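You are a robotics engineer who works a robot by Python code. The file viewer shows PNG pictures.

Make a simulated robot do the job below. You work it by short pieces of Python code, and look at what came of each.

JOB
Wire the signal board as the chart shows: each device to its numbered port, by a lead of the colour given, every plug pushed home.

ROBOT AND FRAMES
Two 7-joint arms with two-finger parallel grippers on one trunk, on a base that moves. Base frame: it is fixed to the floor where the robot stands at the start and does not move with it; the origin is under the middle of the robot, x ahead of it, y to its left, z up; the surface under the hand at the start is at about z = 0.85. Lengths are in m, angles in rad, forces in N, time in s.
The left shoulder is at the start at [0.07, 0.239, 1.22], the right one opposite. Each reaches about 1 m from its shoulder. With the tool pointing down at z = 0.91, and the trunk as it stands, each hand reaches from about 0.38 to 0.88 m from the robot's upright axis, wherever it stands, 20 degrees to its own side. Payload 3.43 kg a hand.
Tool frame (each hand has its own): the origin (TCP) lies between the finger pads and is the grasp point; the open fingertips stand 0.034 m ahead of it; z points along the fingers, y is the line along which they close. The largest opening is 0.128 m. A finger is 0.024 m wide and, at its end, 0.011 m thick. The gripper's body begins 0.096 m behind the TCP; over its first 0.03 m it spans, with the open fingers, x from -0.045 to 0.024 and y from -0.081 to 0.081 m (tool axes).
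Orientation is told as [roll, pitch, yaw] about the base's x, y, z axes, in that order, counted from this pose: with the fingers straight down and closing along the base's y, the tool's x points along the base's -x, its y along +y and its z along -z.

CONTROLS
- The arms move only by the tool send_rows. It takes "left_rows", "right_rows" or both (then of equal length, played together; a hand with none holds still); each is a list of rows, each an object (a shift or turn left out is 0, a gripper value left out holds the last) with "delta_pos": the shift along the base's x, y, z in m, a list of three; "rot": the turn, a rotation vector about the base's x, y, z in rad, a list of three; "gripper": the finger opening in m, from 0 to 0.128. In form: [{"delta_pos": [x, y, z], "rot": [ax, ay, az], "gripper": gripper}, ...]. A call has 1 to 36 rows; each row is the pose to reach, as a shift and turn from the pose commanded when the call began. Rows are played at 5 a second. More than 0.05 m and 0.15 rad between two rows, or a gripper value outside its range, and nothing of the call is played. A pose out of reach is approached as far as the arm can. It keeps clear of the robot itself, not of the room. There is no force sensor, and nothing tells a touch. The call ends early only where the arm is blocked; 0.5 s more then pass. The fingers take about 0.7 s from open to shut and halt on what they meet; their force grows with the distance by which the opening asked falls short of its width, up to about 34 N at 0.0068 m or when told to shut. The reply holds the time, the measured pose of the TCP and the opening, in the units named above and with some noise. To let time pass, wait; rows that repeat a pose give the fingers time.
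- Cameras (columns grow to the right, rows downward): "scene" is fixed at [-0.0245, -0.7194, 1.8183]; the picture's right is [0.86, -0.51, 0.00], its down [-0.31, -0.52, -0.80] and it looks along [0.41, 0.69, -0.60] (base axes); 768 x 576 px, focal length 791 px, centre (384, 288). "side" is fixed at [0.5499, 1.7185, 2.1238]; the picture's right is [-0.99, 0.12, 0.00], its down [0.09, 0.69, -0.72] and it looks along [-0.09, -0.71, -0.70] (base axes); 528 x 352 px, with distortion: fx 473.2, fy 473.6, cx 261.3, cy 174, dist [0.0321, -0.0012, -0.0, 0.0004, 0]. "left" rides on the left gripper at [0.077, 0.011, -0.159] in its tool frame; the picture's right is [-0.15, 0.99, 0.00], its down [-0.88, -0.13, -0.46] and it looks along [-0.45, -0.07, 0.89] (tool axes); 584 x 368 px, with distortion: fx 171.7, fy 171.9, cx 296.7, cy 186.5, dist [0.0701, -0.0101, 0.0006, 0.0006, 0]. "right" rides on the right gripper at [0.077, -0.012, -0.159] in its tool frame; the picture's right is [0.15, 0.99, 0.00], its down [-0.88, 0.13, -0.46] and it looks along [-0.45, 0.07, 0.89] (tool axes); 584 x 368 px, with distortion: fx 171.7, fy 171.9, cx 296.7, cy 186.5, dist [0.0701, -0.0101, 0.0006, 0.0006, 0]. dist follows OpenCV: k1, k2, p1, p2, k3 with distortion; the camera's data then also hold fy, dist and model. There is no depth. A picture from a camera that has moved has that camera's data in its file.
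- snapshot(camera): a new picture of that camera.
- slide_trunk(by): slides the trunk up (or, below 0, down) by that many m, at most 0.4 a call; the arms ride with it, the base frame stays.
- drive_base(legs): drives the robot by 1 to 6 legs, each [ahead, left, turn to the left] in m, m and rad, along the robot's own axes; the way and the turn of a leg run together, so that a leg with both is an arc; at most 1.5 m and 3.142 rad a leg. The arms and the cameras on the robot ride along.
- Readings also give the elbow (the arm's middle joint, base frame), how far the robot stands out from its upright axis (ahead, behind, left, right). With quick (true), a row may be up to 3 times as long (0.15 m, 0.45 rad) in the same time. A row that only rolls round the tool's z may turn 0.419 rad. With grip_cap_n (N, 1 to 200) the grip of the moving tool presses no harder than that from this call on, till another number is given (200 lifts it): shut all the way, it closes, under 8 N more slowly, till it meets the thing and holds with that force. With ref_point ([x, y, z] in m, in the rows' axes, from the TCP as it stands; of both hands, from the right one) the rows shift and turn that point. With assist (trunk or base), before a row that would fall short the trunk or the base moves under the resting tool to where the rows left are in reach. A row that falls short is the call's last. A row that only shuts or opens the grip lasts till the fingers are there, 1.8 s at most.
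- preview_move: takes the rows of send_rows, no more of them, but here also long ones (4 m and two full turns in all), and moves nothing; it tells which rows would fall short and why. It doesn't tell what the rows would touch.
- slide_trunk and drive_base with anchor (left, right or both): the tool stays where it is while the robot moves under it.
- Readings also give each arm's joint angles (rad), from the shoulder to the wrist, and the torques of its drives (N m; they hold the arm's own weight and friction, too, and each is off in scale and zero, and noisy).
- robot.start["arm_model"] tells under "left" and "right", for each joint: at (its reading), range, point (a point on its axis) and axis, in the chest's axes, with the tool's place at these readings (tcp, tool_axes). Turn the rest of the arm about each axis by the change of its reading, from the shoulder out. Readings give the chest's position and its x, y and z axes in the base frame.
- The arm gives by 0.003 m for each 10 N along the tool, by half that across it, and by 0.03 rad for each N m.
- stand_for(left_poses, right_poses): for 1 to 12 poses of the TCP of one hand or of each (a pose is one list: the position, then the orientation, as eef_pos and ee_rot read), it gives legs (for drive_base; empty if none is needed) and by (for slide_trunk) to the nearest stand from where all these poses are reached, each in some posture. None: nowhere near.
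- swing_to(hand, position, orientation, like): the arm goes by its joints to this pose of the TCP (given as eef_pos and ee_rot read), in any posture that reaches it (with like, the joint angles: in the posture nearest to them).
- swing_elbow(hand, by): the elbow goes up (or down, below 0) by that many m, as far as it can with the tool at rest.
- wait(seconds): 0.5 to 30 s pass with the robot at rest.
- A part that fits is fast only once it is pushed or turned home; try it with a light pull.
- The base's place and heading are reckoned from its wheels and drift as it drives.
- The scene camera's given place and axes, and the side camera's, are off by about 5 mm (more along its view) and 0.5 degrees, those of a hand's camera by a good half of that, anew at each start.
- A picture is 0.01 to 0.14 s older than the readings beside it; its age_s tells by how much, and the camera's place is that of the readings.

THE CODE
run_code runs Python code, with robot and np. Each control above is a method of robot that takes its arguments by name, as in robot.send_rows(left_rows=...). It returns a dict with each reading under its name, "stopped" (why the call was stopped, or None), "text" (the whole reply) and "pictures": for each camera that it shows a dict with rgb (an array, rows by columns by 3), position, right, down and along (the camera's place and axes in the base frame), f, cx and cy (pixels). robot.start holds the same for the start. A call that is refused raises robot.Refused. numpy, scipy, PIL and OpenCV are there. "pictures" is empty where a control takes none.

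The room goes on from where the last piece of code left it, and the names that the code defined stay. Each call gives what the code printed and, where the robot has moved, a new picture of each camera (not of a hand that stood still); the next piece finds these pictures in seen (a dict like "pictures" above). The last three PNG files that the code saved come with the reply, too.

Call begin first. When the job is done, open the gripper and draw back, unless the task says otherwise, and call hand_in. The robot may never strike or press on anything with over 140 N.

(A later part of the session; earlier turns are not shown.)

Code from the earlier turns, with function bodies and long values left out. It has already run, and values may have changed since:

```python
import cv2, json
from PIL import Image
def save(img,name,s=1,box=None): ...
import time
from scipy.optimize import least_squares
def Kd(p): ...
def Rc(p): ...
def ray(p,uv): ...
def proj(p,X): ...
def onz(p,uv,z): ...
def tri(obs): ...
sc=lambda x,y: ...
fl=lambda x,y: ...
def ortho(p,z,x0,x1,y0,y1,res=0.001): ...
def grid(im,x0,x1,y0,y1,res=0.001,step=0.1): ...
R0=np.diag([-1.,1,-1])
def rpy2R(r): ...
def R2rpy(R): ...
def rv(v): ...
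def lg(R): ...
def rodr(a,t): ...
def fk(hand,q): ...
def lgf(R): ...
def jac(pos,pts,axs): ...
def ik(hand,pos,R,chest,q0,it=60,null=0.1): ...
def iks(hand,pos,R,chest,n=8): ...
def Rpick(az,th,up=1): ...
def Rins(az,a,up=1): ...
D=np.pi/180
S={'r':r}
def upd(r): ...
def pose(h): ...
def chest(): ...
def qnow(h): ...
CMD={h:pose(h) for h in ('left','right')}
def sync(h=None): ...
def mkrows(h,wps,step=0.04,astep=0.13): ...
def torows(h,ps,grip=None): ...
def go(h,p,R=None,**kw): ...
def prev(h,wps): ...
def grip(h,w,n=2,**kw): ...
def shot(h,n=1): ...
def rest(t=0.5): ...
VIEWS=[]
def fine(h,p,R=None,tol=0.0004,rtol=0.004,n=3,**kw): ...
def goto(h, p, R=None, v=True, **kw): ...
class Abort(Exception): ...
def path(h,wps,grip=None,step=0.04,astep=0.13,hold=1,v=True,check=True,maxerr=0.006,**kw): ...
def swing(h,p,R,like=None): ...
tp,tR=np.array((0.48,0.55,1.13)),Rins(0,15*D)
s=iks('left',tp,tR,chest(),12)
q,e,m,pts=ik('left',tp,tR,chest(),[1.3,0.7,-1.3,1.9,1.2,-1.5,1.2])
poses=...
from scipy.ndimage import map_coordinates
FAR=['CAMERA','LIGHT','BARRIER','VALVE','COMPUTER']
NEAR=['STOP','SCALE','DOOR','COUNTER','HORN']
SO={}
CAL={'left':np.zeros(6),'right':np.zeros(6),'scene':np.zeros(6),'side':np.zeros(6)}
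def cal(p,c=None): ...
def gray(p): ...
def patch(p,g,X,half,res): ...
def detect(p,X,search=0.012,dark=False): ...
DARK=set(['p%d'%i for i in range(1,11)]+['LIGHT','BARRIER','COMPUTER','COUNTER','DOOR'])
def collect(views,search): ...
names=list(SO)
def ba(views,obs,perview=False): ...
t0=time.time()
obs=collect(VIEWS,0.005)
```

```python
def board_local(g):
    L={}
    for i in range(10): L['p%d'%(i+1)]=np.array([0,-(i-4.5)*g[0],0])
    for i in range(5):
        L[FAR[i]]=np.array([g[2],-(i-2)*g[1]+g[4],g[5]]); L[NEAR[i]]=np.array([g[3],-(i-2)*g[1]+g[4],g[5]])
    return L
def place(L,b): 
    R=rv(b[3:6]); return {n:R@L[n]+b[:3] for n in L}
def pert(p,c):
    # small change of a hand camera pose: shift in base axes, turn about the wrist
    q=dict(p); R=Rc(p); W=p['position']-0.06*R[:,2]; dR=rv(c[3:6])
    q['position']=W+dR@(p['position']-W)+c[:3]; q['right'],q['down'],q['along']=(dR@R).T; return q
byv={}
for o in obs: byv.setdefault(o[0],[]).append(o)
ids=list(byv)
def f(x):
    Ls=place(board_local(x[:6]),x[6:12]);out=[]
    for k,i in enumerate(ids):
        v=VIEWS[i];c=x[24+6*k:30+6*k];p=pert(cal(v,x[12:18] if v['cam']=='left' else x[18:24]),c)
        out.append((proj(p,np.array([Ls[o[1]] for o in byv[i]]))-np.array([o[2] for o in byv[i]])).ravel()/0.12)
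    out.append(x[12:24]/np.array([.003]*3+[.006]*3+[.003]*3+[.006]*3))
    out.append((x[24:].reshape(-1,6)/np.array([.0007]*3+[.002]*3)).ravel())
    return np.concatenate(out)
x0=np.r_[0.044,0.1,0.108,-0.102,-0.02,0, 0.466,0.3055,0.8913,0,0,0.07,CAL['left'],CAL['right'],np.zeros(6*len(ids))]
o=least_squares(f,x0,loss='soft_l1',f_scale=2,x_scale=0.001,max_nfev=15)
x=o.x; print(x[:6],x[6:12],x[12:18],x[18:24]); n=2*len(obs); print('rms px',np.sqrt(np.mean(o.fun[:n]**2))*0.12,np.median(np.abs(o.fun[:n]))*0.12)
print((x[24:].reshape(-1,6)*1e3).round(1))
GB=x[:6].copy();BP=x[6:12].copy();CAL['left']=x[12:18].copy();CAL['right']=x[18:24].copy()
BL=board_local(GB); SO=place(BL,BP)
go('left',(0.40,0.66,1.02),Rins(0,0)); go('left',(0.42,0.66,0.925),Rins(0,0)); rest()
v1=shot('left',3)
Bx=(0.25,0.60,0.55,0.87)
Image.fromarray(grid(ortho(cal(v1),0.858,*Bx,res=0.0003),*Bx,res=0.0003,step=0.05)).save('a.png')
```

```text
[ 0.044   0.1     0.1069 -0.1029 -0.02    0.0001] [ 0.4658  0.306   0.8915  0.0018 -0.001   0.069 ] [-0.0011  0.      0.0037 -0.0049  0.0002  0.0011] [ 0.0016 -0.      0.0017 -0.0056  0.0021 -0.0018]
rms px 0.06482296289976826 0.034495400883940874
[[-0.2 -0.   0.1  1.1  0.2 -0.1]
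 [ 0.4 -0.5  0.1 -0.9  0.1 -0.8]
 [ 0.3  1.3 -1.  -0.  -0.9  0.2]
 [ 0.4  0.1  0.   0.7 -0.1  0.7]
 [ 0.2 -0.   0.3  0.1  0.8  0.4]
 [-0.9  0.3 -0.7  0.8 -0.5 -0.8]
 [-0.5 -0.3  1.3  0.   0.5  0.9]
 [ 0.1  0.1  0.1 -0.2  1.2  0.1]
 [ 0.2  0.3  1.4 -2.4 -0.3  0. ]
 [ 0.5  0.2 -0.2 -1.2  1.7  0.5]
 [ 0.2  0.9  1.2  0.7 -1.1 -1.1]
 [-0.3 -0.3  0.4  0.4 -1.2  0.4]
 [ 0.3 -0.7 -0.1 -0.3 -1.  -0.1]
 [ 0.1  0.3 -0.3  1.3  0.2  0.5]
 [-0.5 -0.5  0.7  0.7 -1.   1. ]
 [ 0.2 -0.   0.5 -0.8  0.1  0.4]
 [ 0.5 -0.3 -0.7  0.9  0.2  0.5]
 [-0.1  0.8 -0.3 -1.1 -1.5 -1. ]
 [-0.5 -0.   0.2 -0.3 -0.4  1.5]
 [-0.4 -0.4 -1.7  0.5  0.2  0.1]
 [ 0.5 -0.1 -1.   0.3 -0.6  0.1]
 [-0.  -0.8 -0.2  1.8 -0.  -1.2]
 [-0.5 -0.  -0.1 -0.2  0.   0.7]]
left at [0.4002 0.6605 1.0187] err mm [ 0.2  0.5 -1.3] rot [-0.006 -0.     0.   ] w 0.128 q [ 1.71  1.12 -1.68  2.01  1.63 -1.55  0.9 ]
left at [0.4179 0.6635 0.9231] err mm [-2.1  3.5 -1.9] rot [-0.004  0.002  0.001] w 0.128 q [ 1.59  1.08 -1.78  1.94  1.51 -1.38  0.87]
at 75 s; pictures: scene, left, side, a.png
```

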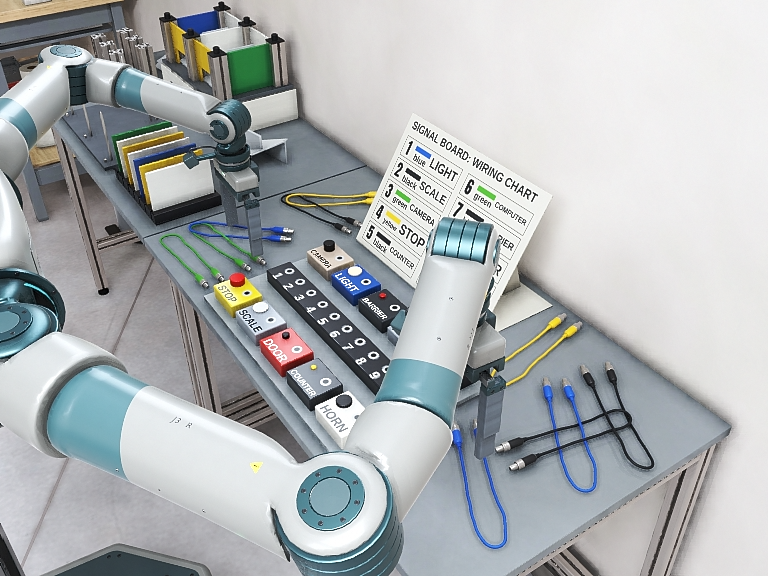

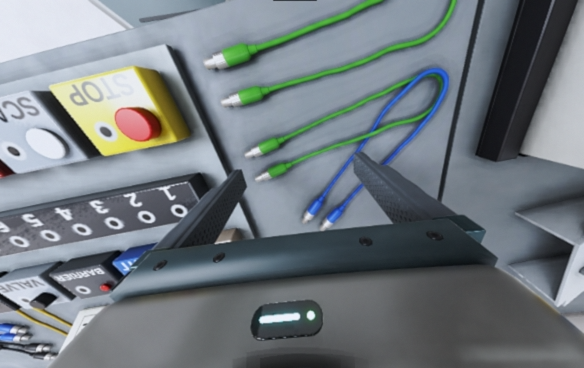

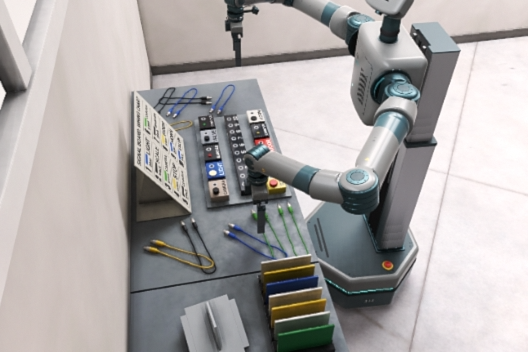

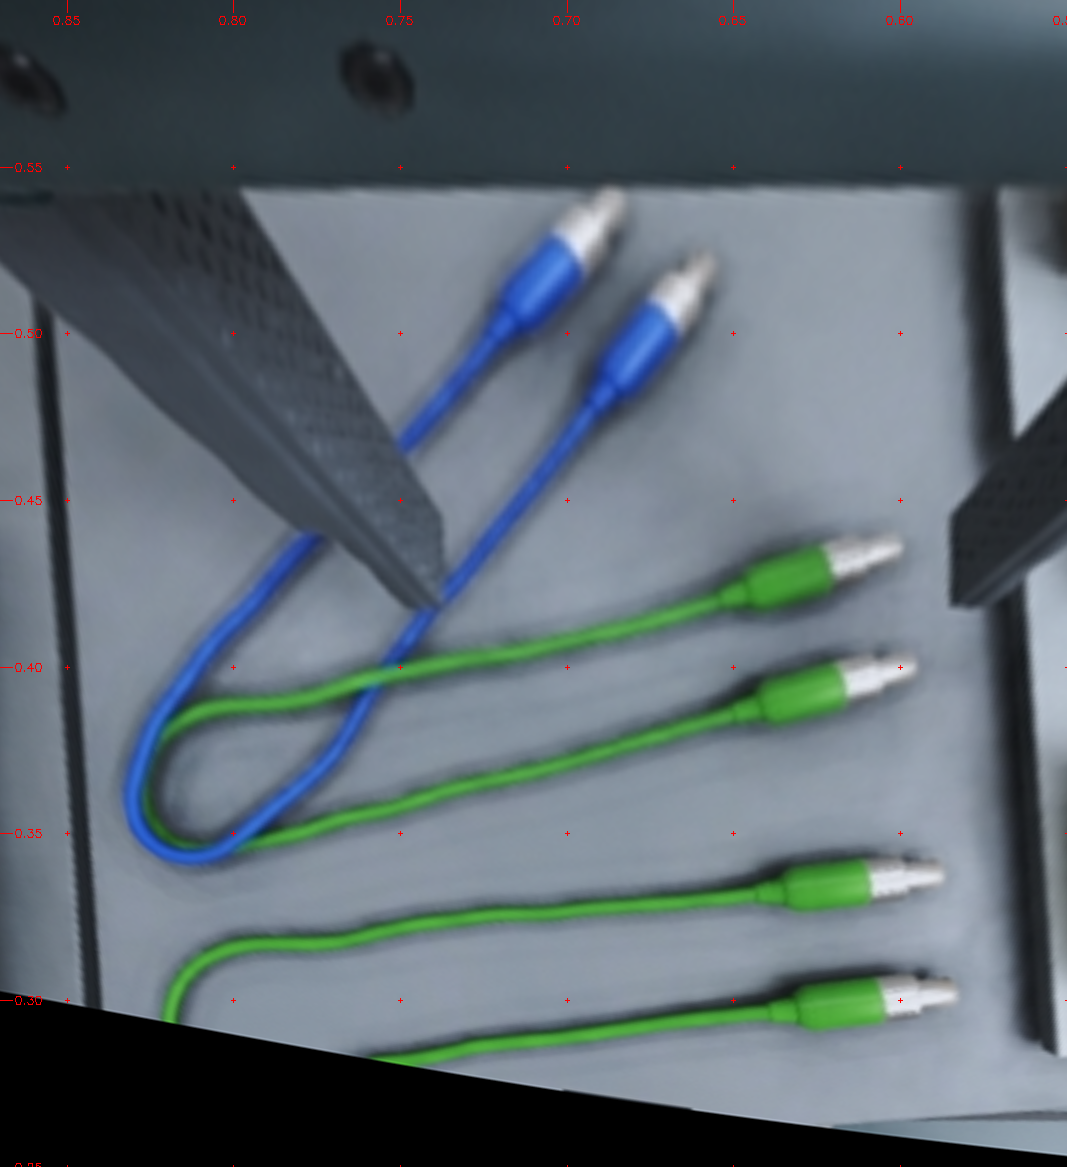

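```python
def refine(v,search=0.004,only=None,verbose=True,minscore=0.72):
    # camera pose of one hand view corrected on the sockets
    p=cal(v); ob=[]
    for n,X in SO.items():
        if only and n not in only: continue
        d=detect(p,X,search,n in DARK)
        if d and d['score']>minscore and d['asym']<0.4: ob.append((n,d['uv']))
    if not ob:
        if verbose: print('refine: no sockets')
        q=dict(p);q['c']=np.zeros(6);q['n']=0;return q
    def solve(ob):
        X=np.array([SO[o[0]] for o in ob]);U=np.array([o[1] for o in ob])
        f=lambda c:np.r_[(proj(pert(p,c),X)-U).ravel()/0.1,c/np.array([.001]*3+[.002]*3)]
        o=least_squares(f,np.zeros(6),loss='soft_l1',f_scale=2,x_scale=0.001)
        return o,np.linalg.norm(o.fun[:-6].reshape(-1,2),axis=1)*0.1
    o,e=solve(ob)
    while e.max()>0.4 and len(ob)>2:
        ob.pop(int(e.argmax())); o,e=solve(ob)
    q=pert(p,o.x);q['c']=o.x;q['n']=len(ob)
    if verbose: print('refine',[b[0] for b in ob],'c',(o.x*1e3).round(1),'max e',e.max().round(2))
    return q
FIX={}
for c in ('scene','side'):
    v=shot(c,2); FIX[c]=v
    for s_ in (0.018,0.006):
        p=cal(v);ob=[]
        for n,X in SO.items():
            d=detect(p,X,s_,n in DARK)
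            if d and d['score']>0.65 and d['asym']<0.5: ob.append((n,d['uv']))
        if len(ob)<4: print(c,'few',len(ob)); continue
        X=np.array([SO[o[0]] for o in ob]);U=np.array([o[1] for o in ob])
        o=least_squares(lambda k:np.r_[(proj(cal(v,k),X)-U).ravel()/0.2,k/np.array([.007]*3+[.009]*3)],CAL[c],loss='soft_l1',f_scale=2,x_scale=0.001)
        CAL[c]=o.x;print(c,len(ob),o.x,np.abs(o.fun[:-6]).max()*0.2)
ps,pd=cal(FIX['scene']),cal(FIX['side'])
print('plate near',tri([(ps,(146,170)),(pd,(311,255))]),'plate far',tri([(ps,(209,155)),(pd,(261,261))]))
print('chart top left',tri([(ps,(412,114)),(pd,(136,165))]),'chart top right',tri([(ps,(553,196)),(pd,(134,92))]))
# plug height from two-view silhouettes
q1=refine(v1); q2=refine(VIEWS[22]); q3=refine(VIEWS[13],search=0.006); q4=refine(VIEWS[11])
Bx=(0.28,0.46,0.57,0.68)
ims=[ortho(q,0.857,*Bx,res=0.00025) for q in (q1,q2,q3,q4)]
Image.fromarray(np.hstack([grid(i,*Bx,res=0.00025,step=0.02) for i in ims])).save('a.png')
```

```text
scene 7 [-0.0006 -0.0001  0.0042  0.0044 -0.0126  0.0009] 0.07110762415214822
scene 14 [ 0.0005  0.0024  0.0045  0.0062 -0.0134  0.0008] 0.06086491878011202
side few 0
side few 0
plate near (array([0.2965, 0.9032, 0.9773]), [array([ 1.4, -0.1]), array([1., 0.])]) plate far (array([0.4446, 0.9051, 0.9749]), [array([ 1.8, -0.4]), array([1.4, 0.2])])
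chart top left (array([0.7995, 0.5972, 1.1138]), [array([ 1.6, -1. ]), array([1.2, 0.6])]) chart top right (array([0.8349, 0.1852, 1.1101]), [array([ 1. , -0.7]), array([0.5, 0.3])])
refine ['p1', 'p2', 'p3', 'p4', 'p5', 'p6', 'STOP', 'SCALE', 'BARRIER'] c [ 0.1 -0.4  0.6  0.4  0.8  0.2] max e 0.07
refine ['p2', 'p3', 'p4', 'p5', 'p6', 'p7', 'p8', 'p9', 'p10', 'CAMERA', 'STOP', 'LIGHT', 'SCALE', 'BARRIER', 'DOOR', 'VALVE', 'COMPUTER'] c [-0.5 -0.  -0.1 -0.2 -0.1  0.7] max e 0.19
refine ['p1'] c [ 0.1  0.4 -0.5  0.9  0.1  0.4] max e 0.01
refine ['p1', 'p2', 'p3', 'p4', 'p5', 'p6', 'p7', 'p8', 'p10', 'CAMERA', 'STOP', 'LIGHT', 'SCALE', 'DOOR', 'COUNTER', 'HORN'] c [-0.4 -0.3  0.4  0.5 -1.3  0.5] max e 0.11
at 75 s; pictures: a.png
```

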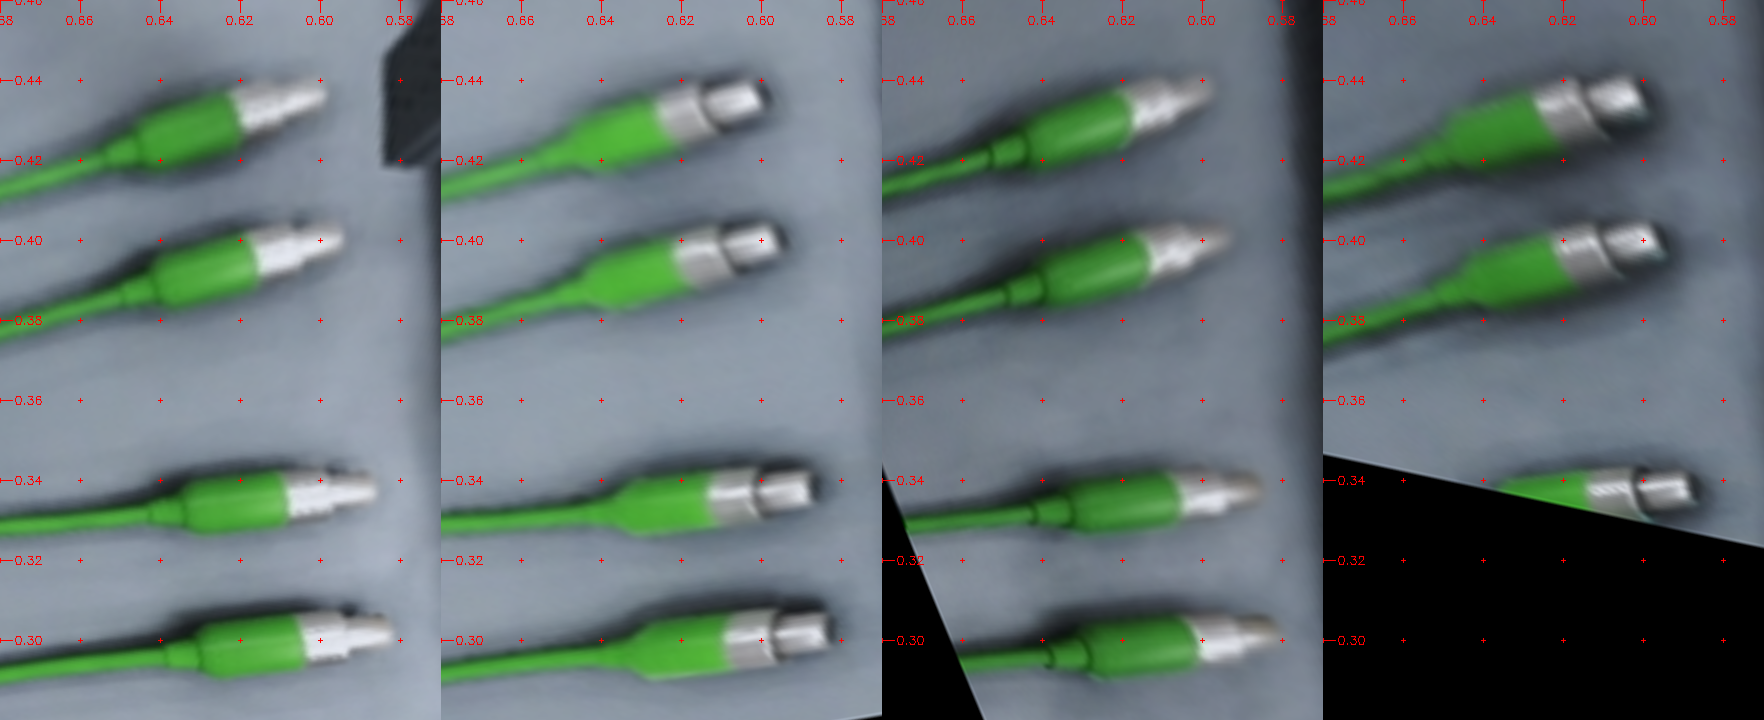

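```python
ZT=0.850; ZP=0.857
PARTS=[(0,0.012,0.0045),(-0.010,0,0.007),(-0.034,-0.010,0.0072),(-0.042,-0.034,0.004)]
def basis(u):
    u=np.array(u,float);u/=np.linalg.norm(u);a=np.cross(u,[0,0,1.] if abs(u[2])<0.9 else [1.,0,0]);a/=np.linalg.norm(a);return u,a,np.cross(u,a)
def circ(C,u,r,n=40):
    u,a,b=basis(u);t=np.linspace(0,2*np.pi,n,endpoint=False);return C+r*(np.outer(np.cos(t),a)+np.outer(np.sin(t),b))
def plugpolys(p,Sx,u):
    out=[]
    for s0,s1,r in PARTS:
        uv=proj(p,np.r_[circ(Sx+s0*u,u,r),circ(Sx+s1*u,u,r)]).astype(np.float32); out.append(cv2.convexHull(uv).reshape(-1,2))
    return out
def vcam(p,X,half=0.04,n=600,up=None):
    # virtual pinhole view from p's place, centred on X, upright
    o=np.array(p['position']);z=X-o;d=np.linalg.norm(z);z/=d
    up=np.array([0,0,1.]) if up is None else np.array(up,float)
    x=np.cross(z,up);x/=np.linalg.norm(x);y=np.cross(z,x);f=n/2*d/half
    q=dict(position=o,right=x,down=y,along=z,f=f,cx=(n-1)/2,cy=(n-1)/2)
    a=(np.arange(n)-(n-1)/2)/f;U,V=np.meshgrid(a,a)
    pts=o+z+U.reshape(-1,1)*x+V.reshape(-1,1)*y
    uv=proj(p,pts).reshape(n,n,2).astype(np.float32)
    q['rgb']=cv2.remap(p['rgb'],uv[...,0],uv[...,1],cv2.INTER_CUBIC);return q
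def poly(im,uv,col,closed=True): cv2.polylines(im,[np.round(np.array(uv)*16).astype(np.int32)],closed,col,1,cv2.LINE_AA,4)
def drawplug(q,Sx,u,col=(255,0,255),im=None):
    im=q['rgb'] if im is None else im
    for P_ in plugpolys(q,np.array(Sx),np.array(u)): poly(im,P_,col)
def drawfingers(q,tool,w,col=(0,255,255)):
    p,R=tool
    for s in (1,-1):
        c=np.array([[.012,s*w/2,-0.01],[.012,s*w/2,.034],[-.012,s*w/2,.034],[-.012,s*w/2,-0.01]]);poly(q['rgb'],proj(q,c@R.T+p),col,False)
        c=np.array([[.012,s*w/2,.034],[.012,s*(w/2+.011),.034],[.012,s*(w/2+.011),0.01]]);poly(q['rgb'],proj(q,c@R.T+p),col,False)
def truetool(q):
    # tool pose that goes with the refined camera
    p,R=q['tool'];c=q.get('c',np.zeros(6));dR=rv(c[3:]);W=q['position']-0.06*Rc(q)[:,2]
    return W+dR@(p+c[:3]-W),dR@R
def gam(im,g=0.7): return (255*(im/255.)**g).astype(np.uint8)
def pickpose(Sx,az,th,back=0.025,clear=0.002,zt=None):
    R=Rpick(az,th);u=np.array([np.cos(az),np.sin(az),0]);c=np.array(Sx,float)-back*u;c[2]=(ZT if zt is None else zt)+clear
    return c-R@np.array([-0.012,0,0.034]),R
Sx=np.array([0.3004,0.595,ZP]);az=-85*D;u=np.array([np.cos(az),np.sin(az),0])
pp,Rp=pickpose(Sx,az,40*D);print(pp)
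go('left',(0.42,0.66,1.02),grip=0.026)
s=iks('left',pp,Rp,chest(),10)
for o in s: print(round(o[1],2),o[0].round(2),o[2][3])
wp=[((0.38,0.66,1.02),rv([0,0,80*D])@R0),(pp+[0,0,0.1],Rp),(pp+[0,0,0.03],Rp)]
print(prev('left',wp))
wp2=[((0.38,0.66,1.02),rv([0,0,-90*D])@R0),((0.38,0.66,1.02),rv([0,0,-180*D])@R0),(pp+[0,0,0.1],Rp),(pp+[0,0,0.03],Rp)]
print(prev('left',wp2)); print(R2rpy(Rp))
```

```text
[0.2966 0.6382 0.883 ]
left at [0.4178 0.6633 1.0201] err mm [-2.2  3.3  0.1] rot [-0.001  0.003  0.002] w 0.0263 q [ 1.74  1.09 -1.72  1.94  1.65 -1.55  0.86]
0.54 [ 0.73  1.46 -1.22  1.97 -0.86  0.82 -1.51] [0.0057 0.9522 1.1786]
0.54 [-0.12  1.03  0.05  1.97 -1.29  1.35 -1.2 ] [-0.0464  0.8989  1.0076]
0.54 [-0.12  1.03  0.05  1.97  1.85 -1.35  1.94] [-0.0465  0.8985  1.0069]
0.54 [ 0.18  1.4  -0.59  1.97  2.17 -0.92  1.72] [-0.0108  0.9491  1.1452]
0.16 [1.71 0.09 2.31 1.97 1.44 1.66 2.85] [0.3678 0.5878 1.2664]
every row is in reach
left hand would fall short: row 11, 12, 13 (row 11: joint 7 at its end (1 is at the shoulder); short by 0.002 m and 0.681 rad; another posture of the arm reaches the last pose; with assist the robot looks for a place from which the rows are in reach)
[-0.      0.8727  1.6581]
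at 76 s; pictures: scene, left, side
```

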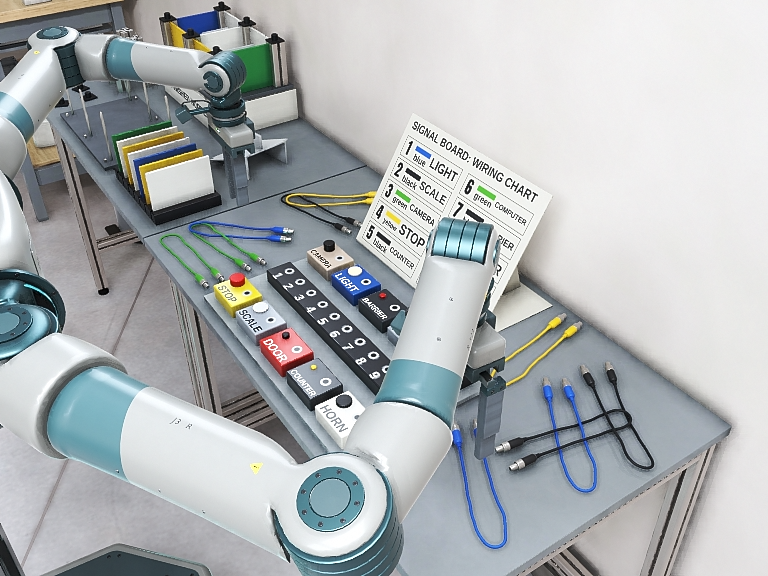

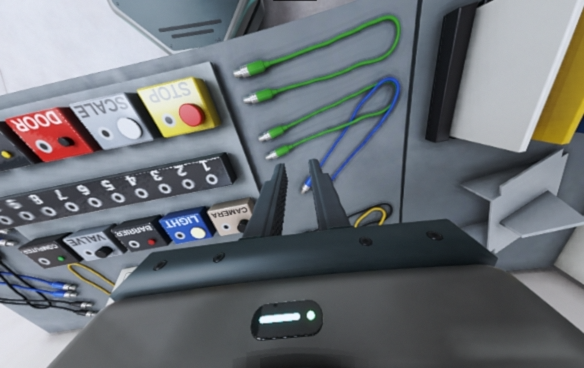

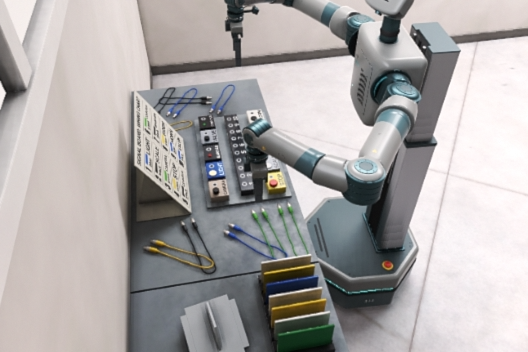

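```python
path('left',wp[:2]); print(S['r']['left_elbow'])
go('left',pp+[0,0,0.03],Rp); print(fine('left',pp+[0,0,0.03],Rp)); rest()
q=refine(shot('left',3)); 
w=vcam(q,Sx-0.01*u+[0,0,0.01],0.06,800); raw=w['rgb'].copy()
drawplug(w,Sx,u); drawfingers(w,truetool(q),S['r']['left_width'])
Image.fromarray(gam(np.hstack([raw,w['rgb']]))).save('a.png')
```

```text
left at [0.2975 0.638  0.9823] err mm [ 0.9 -0.2 -0.7] rot [ 0.001 -0.003  0.002] w 0.0263 q [ 1.41  1.56 -1.69  2.08  2.3  -0.93  1.81]
[-0.0191, 0.9635, 1.223]
left at [0.2982 0.6389 0.9135] err mm [1.6 0.7 0.5] rot [-0.001 -0.001  0.   ] w 0.0263 q [ 1.29  1.5  -1.75  2.02  2.32 -0.82  1.65]
(array([-0.0005, -0.0006,  0.0013]), array([-0.0008,  0.0012,  0.0015]))
refine ['p1', 'p2', 'p3', 'CAMERA', 'STOP', 'SCALE'] c [ 0.3 -1.  -0.4 -0.2 -0.9 -0. ] max e 0.11
at 85 s; pictures: scene, left, side, a.png
```

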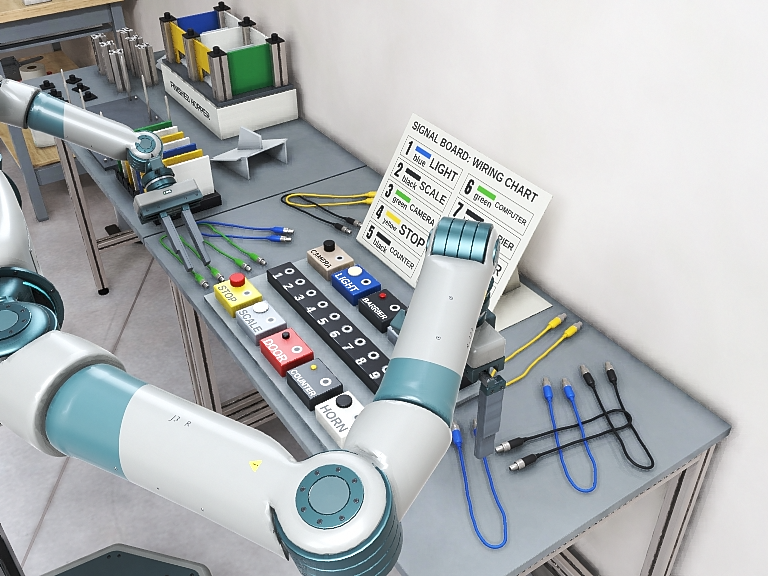

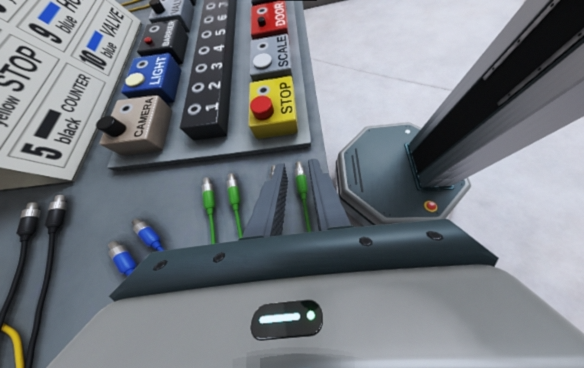

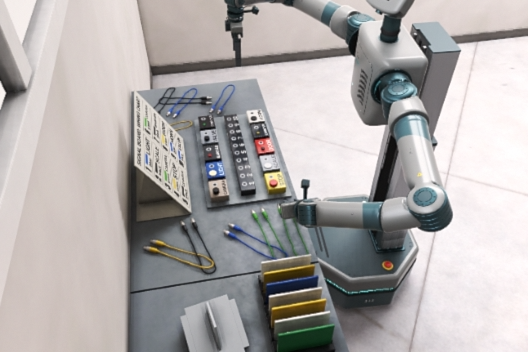

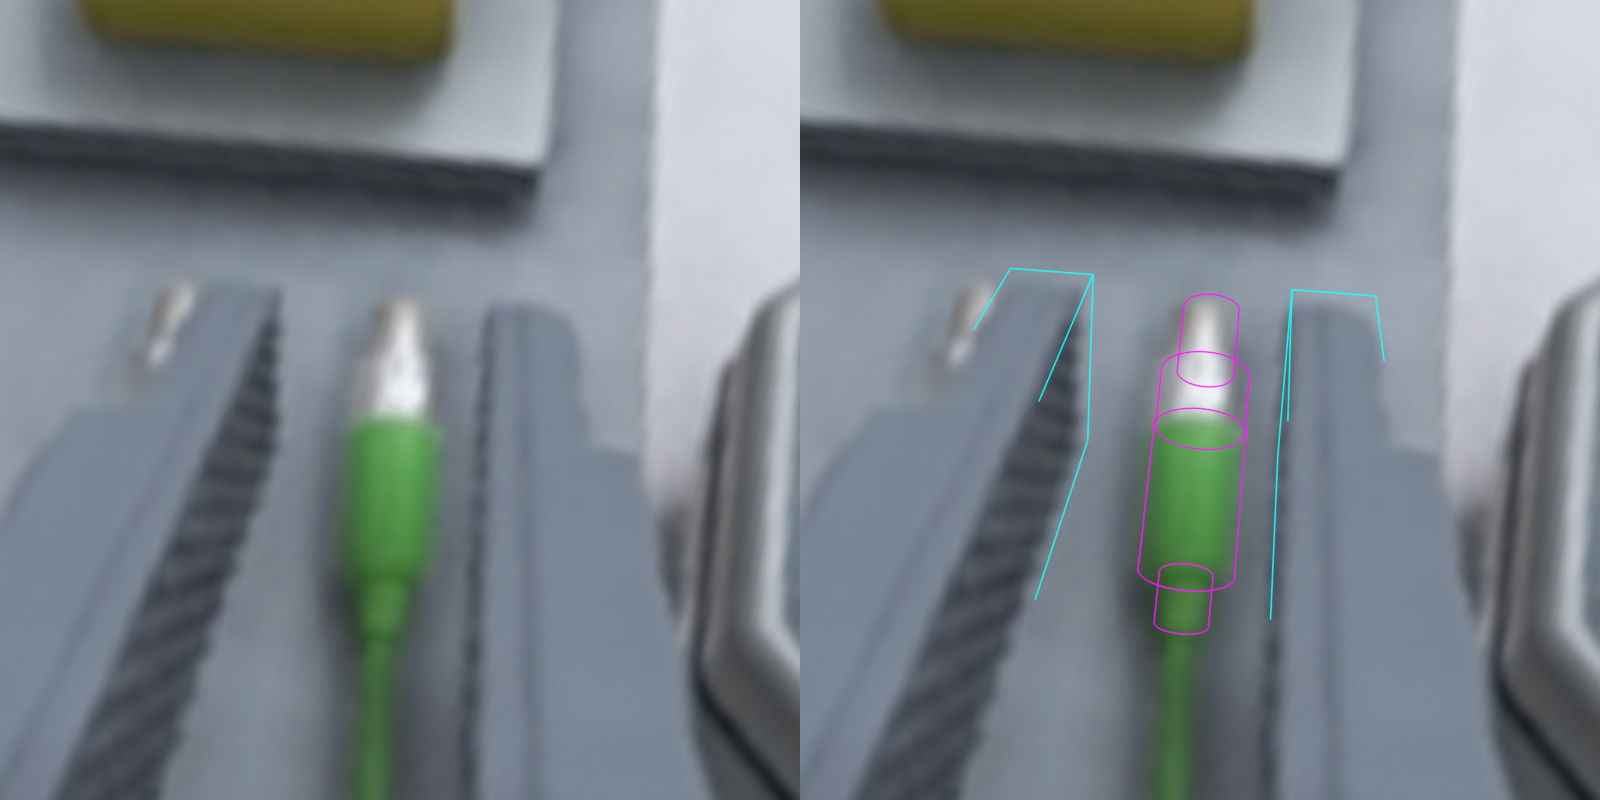

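```python
def moveby(h,d,**kw): return path(h,[(CMD[h][0]+np.array(d),None)],**kw)
def to(h,p,R=None,**kw):
    # move so that the measured pose becomes p (keeps the present command offset)
    pm,Rm=pose(h); R2=None if R is None else rv(lg(R@Rm.T))@CMD[h][1]
    return path(h,[(CMD[h][0]+np.array(p)-pm,R2)],**kw)
to('left',pp+[0.0007,0,0.008],step=0.012); to('left',pp+[0.0007,0,0],step=0.004); r=rest(); print(pose('left')[0]-pp,r['left_joint torques'])
q0=refine(shot('left',2))
print('w',grip('left',0.0,3)); r=rest(); print(pose('left')[0]-pp,r['left_width'],r['left_joint torques'])
q=refine(shot('left',3))
ims=[]
for qq in (q0,q):
    w=vcam(qq,Sx-0.01*u,0.04,700); ims.append(w['rgb'].copy()); drawplug(w,Sx,u); drawfingers(w,truetool(qq),qq['w']); ims.append(w['rgb'])
Image.fromarray(gam(np.vstack([np.hstack(ims[:2]),np.hstack(ims[2:])]))).save('a.png')
```

```text
left at [0.2967 0.6386 0.8913] err mm [-0.5  0.8 -0.5] rot [ 0.001 -0.005 -0.003] w 0.0263 q [ 1.24  1.48 -1.76  1.99  2.34 -0.78  1.6 ]
left at [0.2981 0.6369 0.8847] err mm [ 0.3 -0.5  1.1] rot [-0.001 -0.005 -0.003] w 0.0263 q [ 1.23  1.46 -1.76  1.98  2.34 -0.77  1.58]
[ 0.0015 -0.0012  0.0016] [11.34, 6.77, 9.03, 4.95, 0.32, 0.2, 0.4]
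refine ['p1', 'p2', 'p3', 'CAMERA', 'SCALE'] c [-0.4 -0.1  0.6  0.7 -1.7 -0.9] max e 0.09
w 0.0123
[ 0.0011 -0.0012  0.0016] 0.0123 [11.29, 6.18, 9.18, 4.8, 0.38, 0.14, 0.41]
refine ['p1', 'p2', 'p3', 'CAMERA', 'SCALE'] c [-0.3 -0.1  0.6  0.6 -1.7 -1. ] max e 0.09
at 89 s; pictures: scene, left, side, a.png
```

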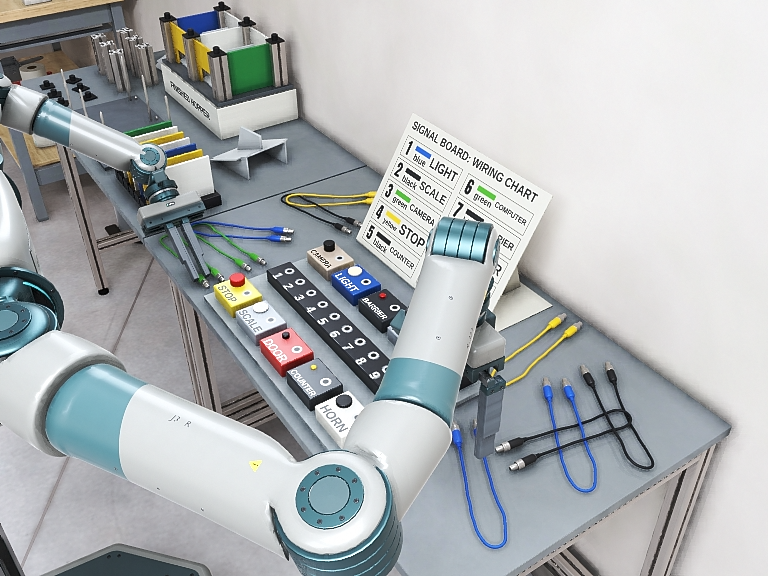

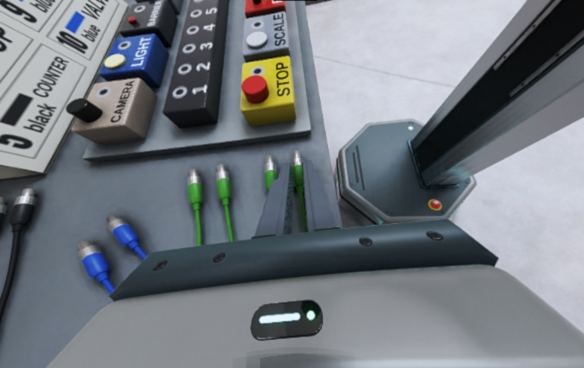

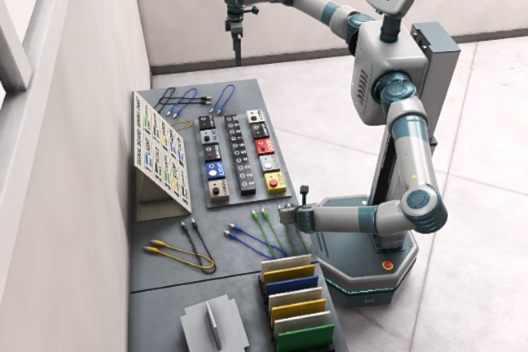

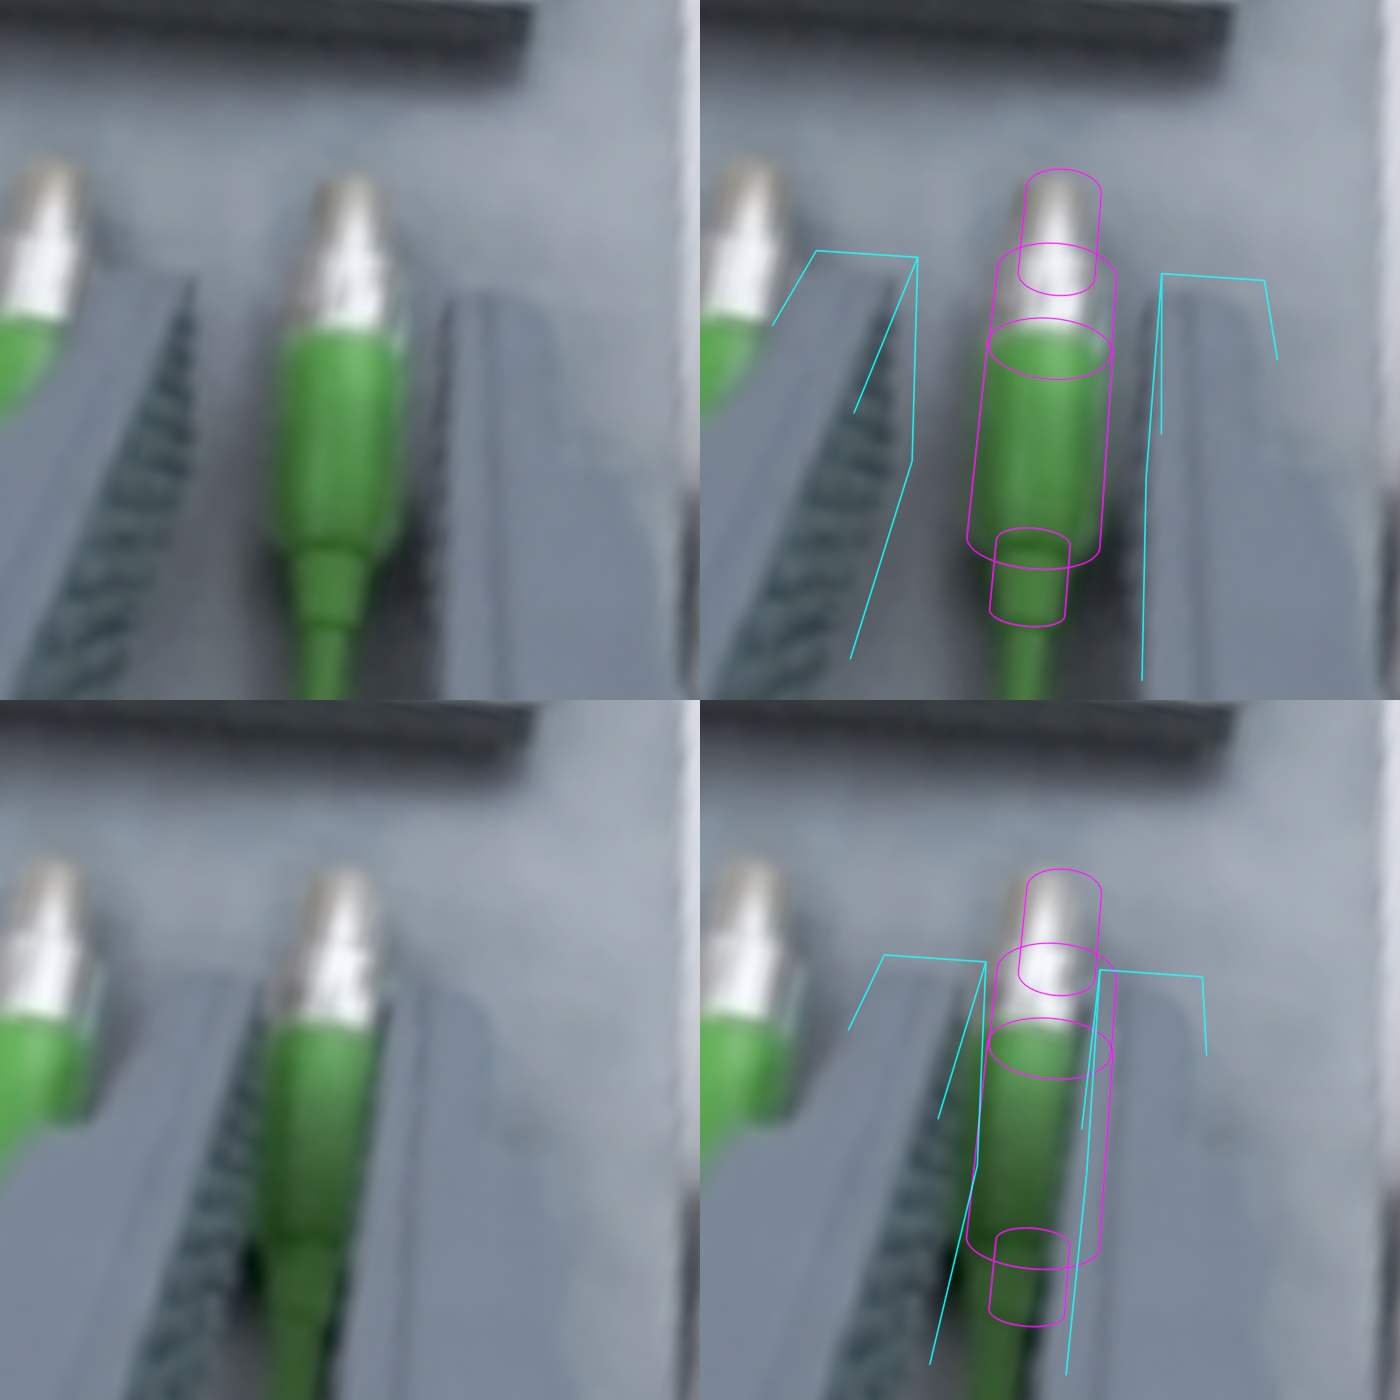

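```python
GR0=q
moveby('left',[0,0,0.03],step=0.01); moveby('left',[0.01,0,0.12],step=0.03); rest()
q=refine(shot('left',3))
Sc=Rc(GR0).T@(Sx-GR0['position']); uc=Rc(GR0).T@u
S2=q['position']+Rc(q)@Sc;u2=Rc(q)@uc
w=vcam(q,S2-0.01*u2,0.04,700); raw=w['rgb'].copy(); drawplug(w,S2,u2)
Image.fromarray(gam(np.hstack([raw,w['rgb']]))).save('a.png')
save(shot('scene',2)['rgb'],'b.png',4,(100,100,350,320))
save(shot('side',2)['rgb'],'c.png',5,(200,140,380,300))
```

```text
left at [0.2984 0.6356 0.9146] err mm [ 0.6 -1.8  1. ] rot [ 0.002 -0.003 -0.004] w 0.0123 q [ 1.26  1.5  -1.73  2.02  2.31 -0.81  1.66]
left at [0.3122 0.6378 1.031 ] err mm [ 4.4  0.4 -2.6] rot [-0.001 -0.001 -0.002] w 0.0123 q [ 1.41  1.54 -1.54  2.08  2.32 -1.03  1.92]
refine ['p1', 'p2', 'p3', 'p4', 'CAMERA', 'STOP', 'LIGHT', 'SCALE', 'BARRIER'] c [-0.2 -1.5 -0.3 -0.2 -1.4  0.8] max e 0.14
at 92 s; pictures: scene, left, side, a.png, b.png, c.png
```

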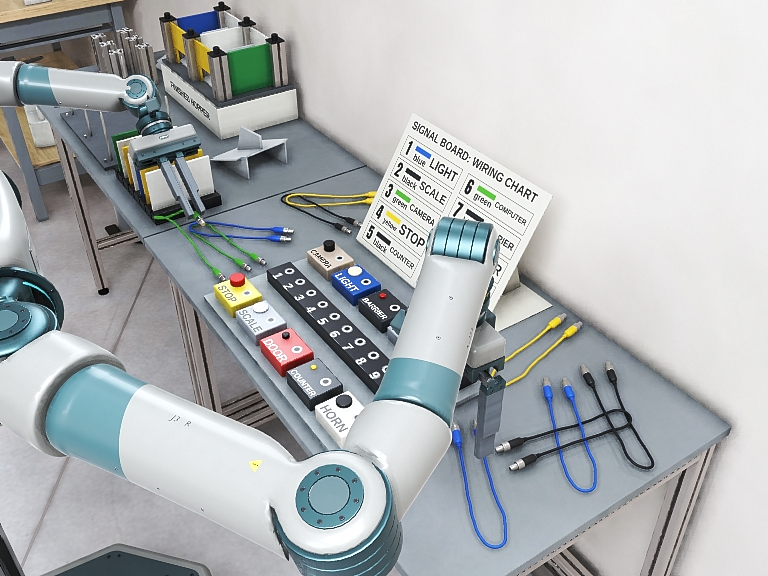

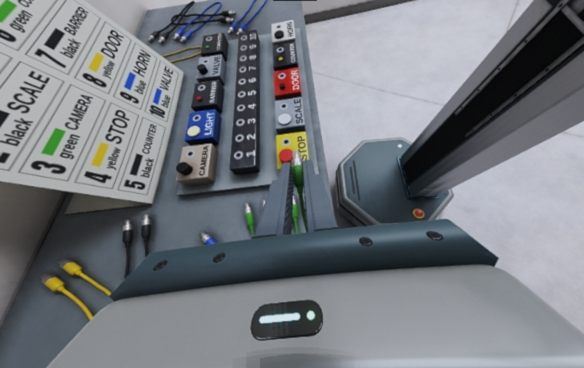

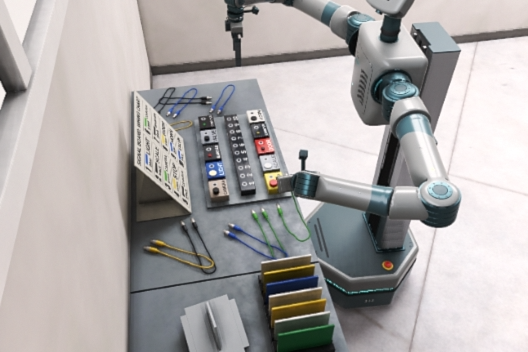

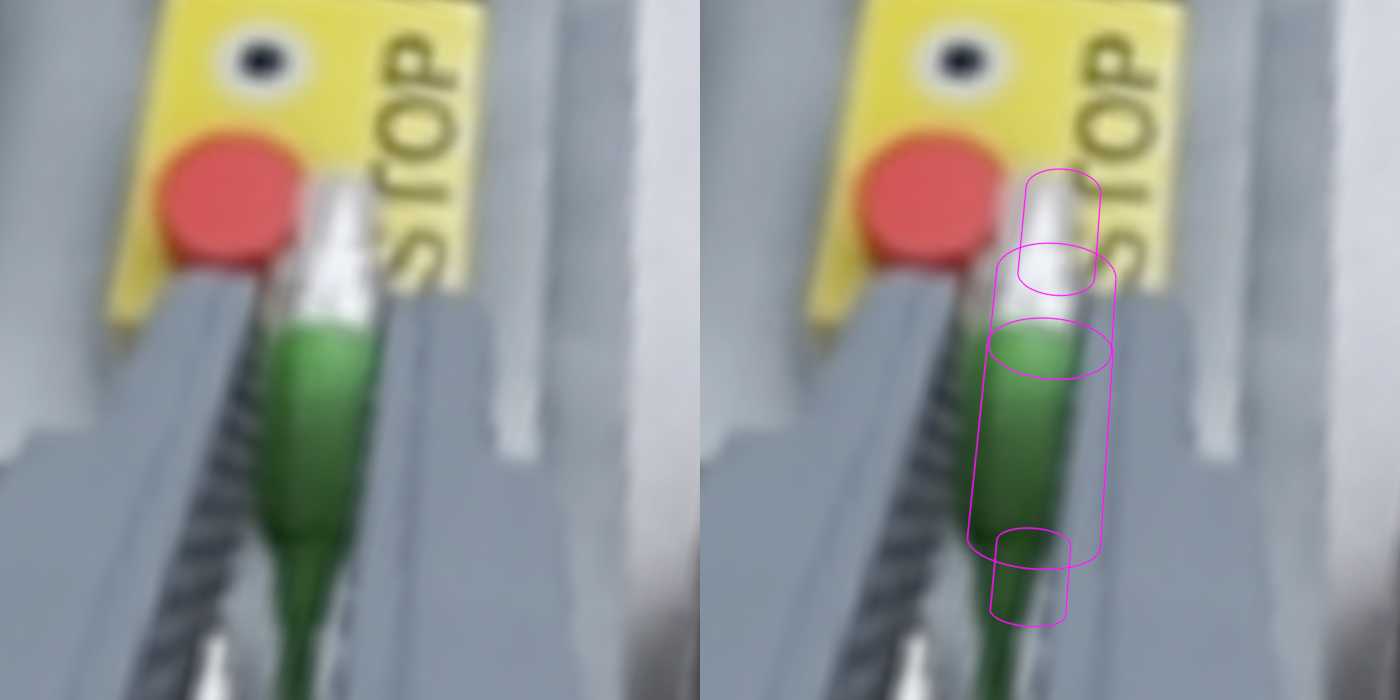

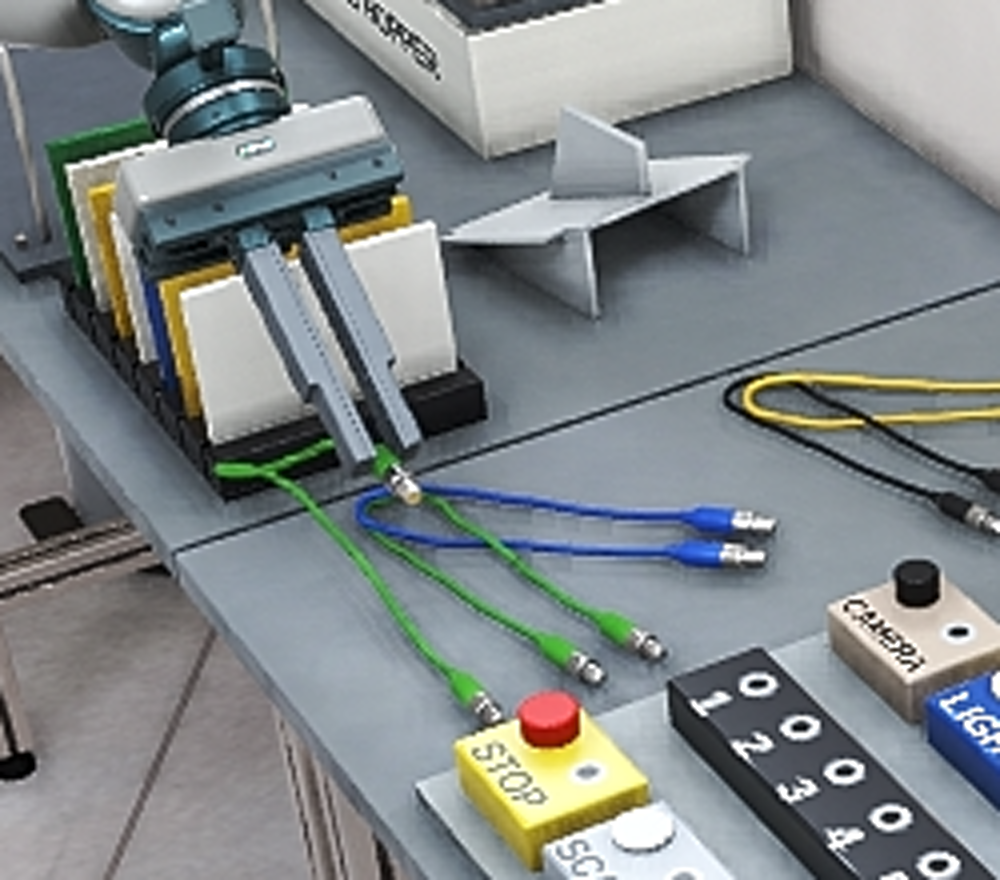

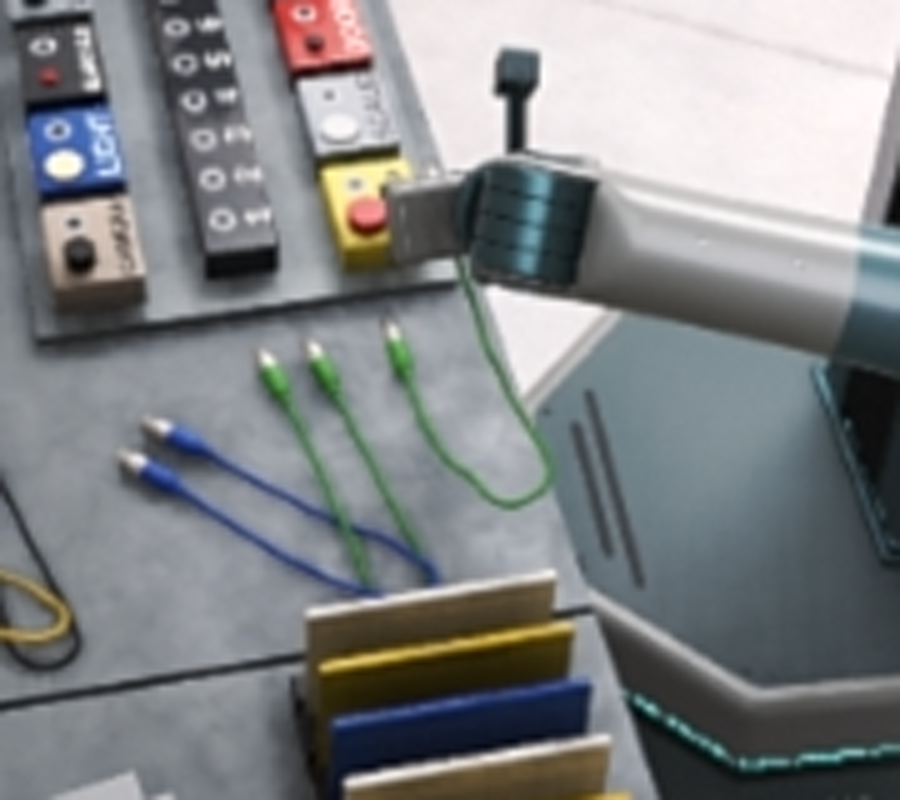

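```python
print(prev('left',[((0.36,0.62,1.40),None)]))
go('left',(0.35,0.63,1.18),step=0.03); rest(1); a=shot('scene',2); a2=shot('side',2)
go('left',(0.36,0.62,1.38),step=0.03); rest(2); b=shot('scene',2); b2=shot('side',2)
Image.fromarray(cv2.resize(np.hstack([a['rgb'][0:320,80:330],b['rgb'][0:320,80:330]]),None,fx=3,fy=3,interpolation=cv2.INTER_CUBIC)).save('a.png')
Image.fromarray(cv2.resize(np.hstack([a2['rgb'][60:300,200:380],b2['rgb'][60:300,200:380]]),None,fx=4,fy=4,interpolation=cv2.INTER_CUBIC)).save('b.png')
```

```text
every row is in reach
left at [0.3514 0.6305 1.1807] err mm [1.4 0.5 0.7] rot [ 0.003 -0.    -0.003] w 0.0123 q [ 1.59  1.42 -1.3   1.96  2.38 -1.29  2.2 ]
Traceback (most recent call last):
  File "code18", line 4, in <module>
    go('left',(0.36,0.62,1.38),step=0.03); rest(2); b=shot('scene',2); b2=shot('side',2)
    ~~^^^^^^^^^^^^^^^^^^^^^^^^^^^^^^^^^^^
  File "code6", line 34, in go
    def go(h,p,R=None,**kw): return path(h,[(p,R)],**kw)
                                    ~~~~^^^^^^^^^^^^^^^^
  File "code9", line 17, in path
    sync(h); raise Abort('move off: stopped=%s err %s %s at %s'%(r['stopped'],ep,er,pm))
             ^^^^^^^^^^^^^^^^^^^^^^^^^^^^^^^^^^^^^^^^^^^^^^^^^^^^^^^^^^^^^^^^^^^^^^^^^^^
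Abort: move off: stopped=None err [ 0.006  -0.0015 -0.0026] [ 0.0007 -0.0006 -0.0055] at [0.366  0.6185 1.3774]
at 97 s; pictures: scene, left, side
```

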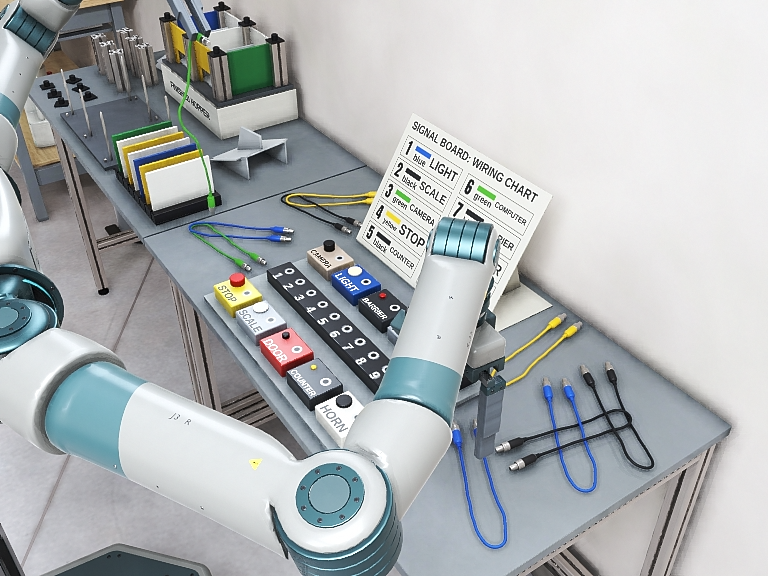

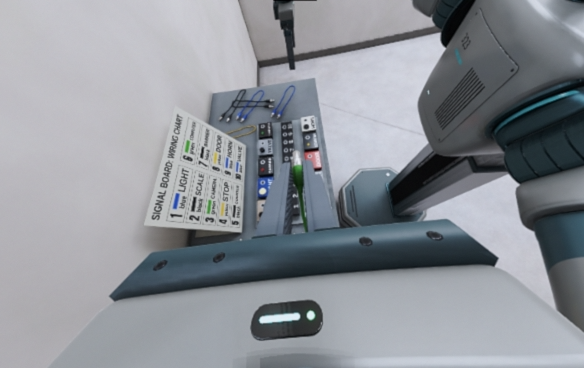

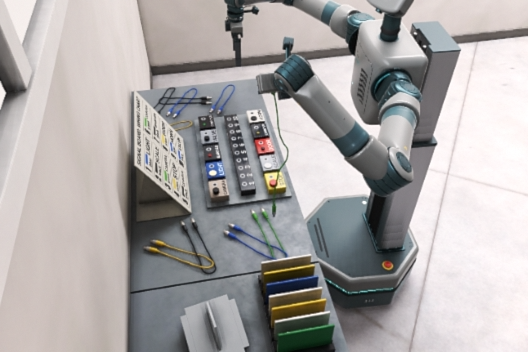

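```python
path.__defaults__=(None,0.04,0.13,1,True,True,0.012)
ims=[]
for i in range(6):
    r=rest(0.5); a=shot('scene'); b=shot('side'); ims.append(np.vstack([a['rgb'][160:240,180:240],b['rgb'][170:250,245:305]]))
print(pose('left')[0])
Image.fromarray(cv2.resize(np.hstack(ims),None,fx=4,fy=4,interpolation=cv2.INTER_CUBIC)).save('a.png')
print(tri([(cal(a),(211,201)),(cal(b),(274,209))]))
```

```text
[0.365  0.6193 1.3784]
(array([0.3772, 0.7072, 0.9734]), [array([ 2. , -0.4]), array([1.3, 0.2])])
at 104 s; pictures: scene, side, a.png
```

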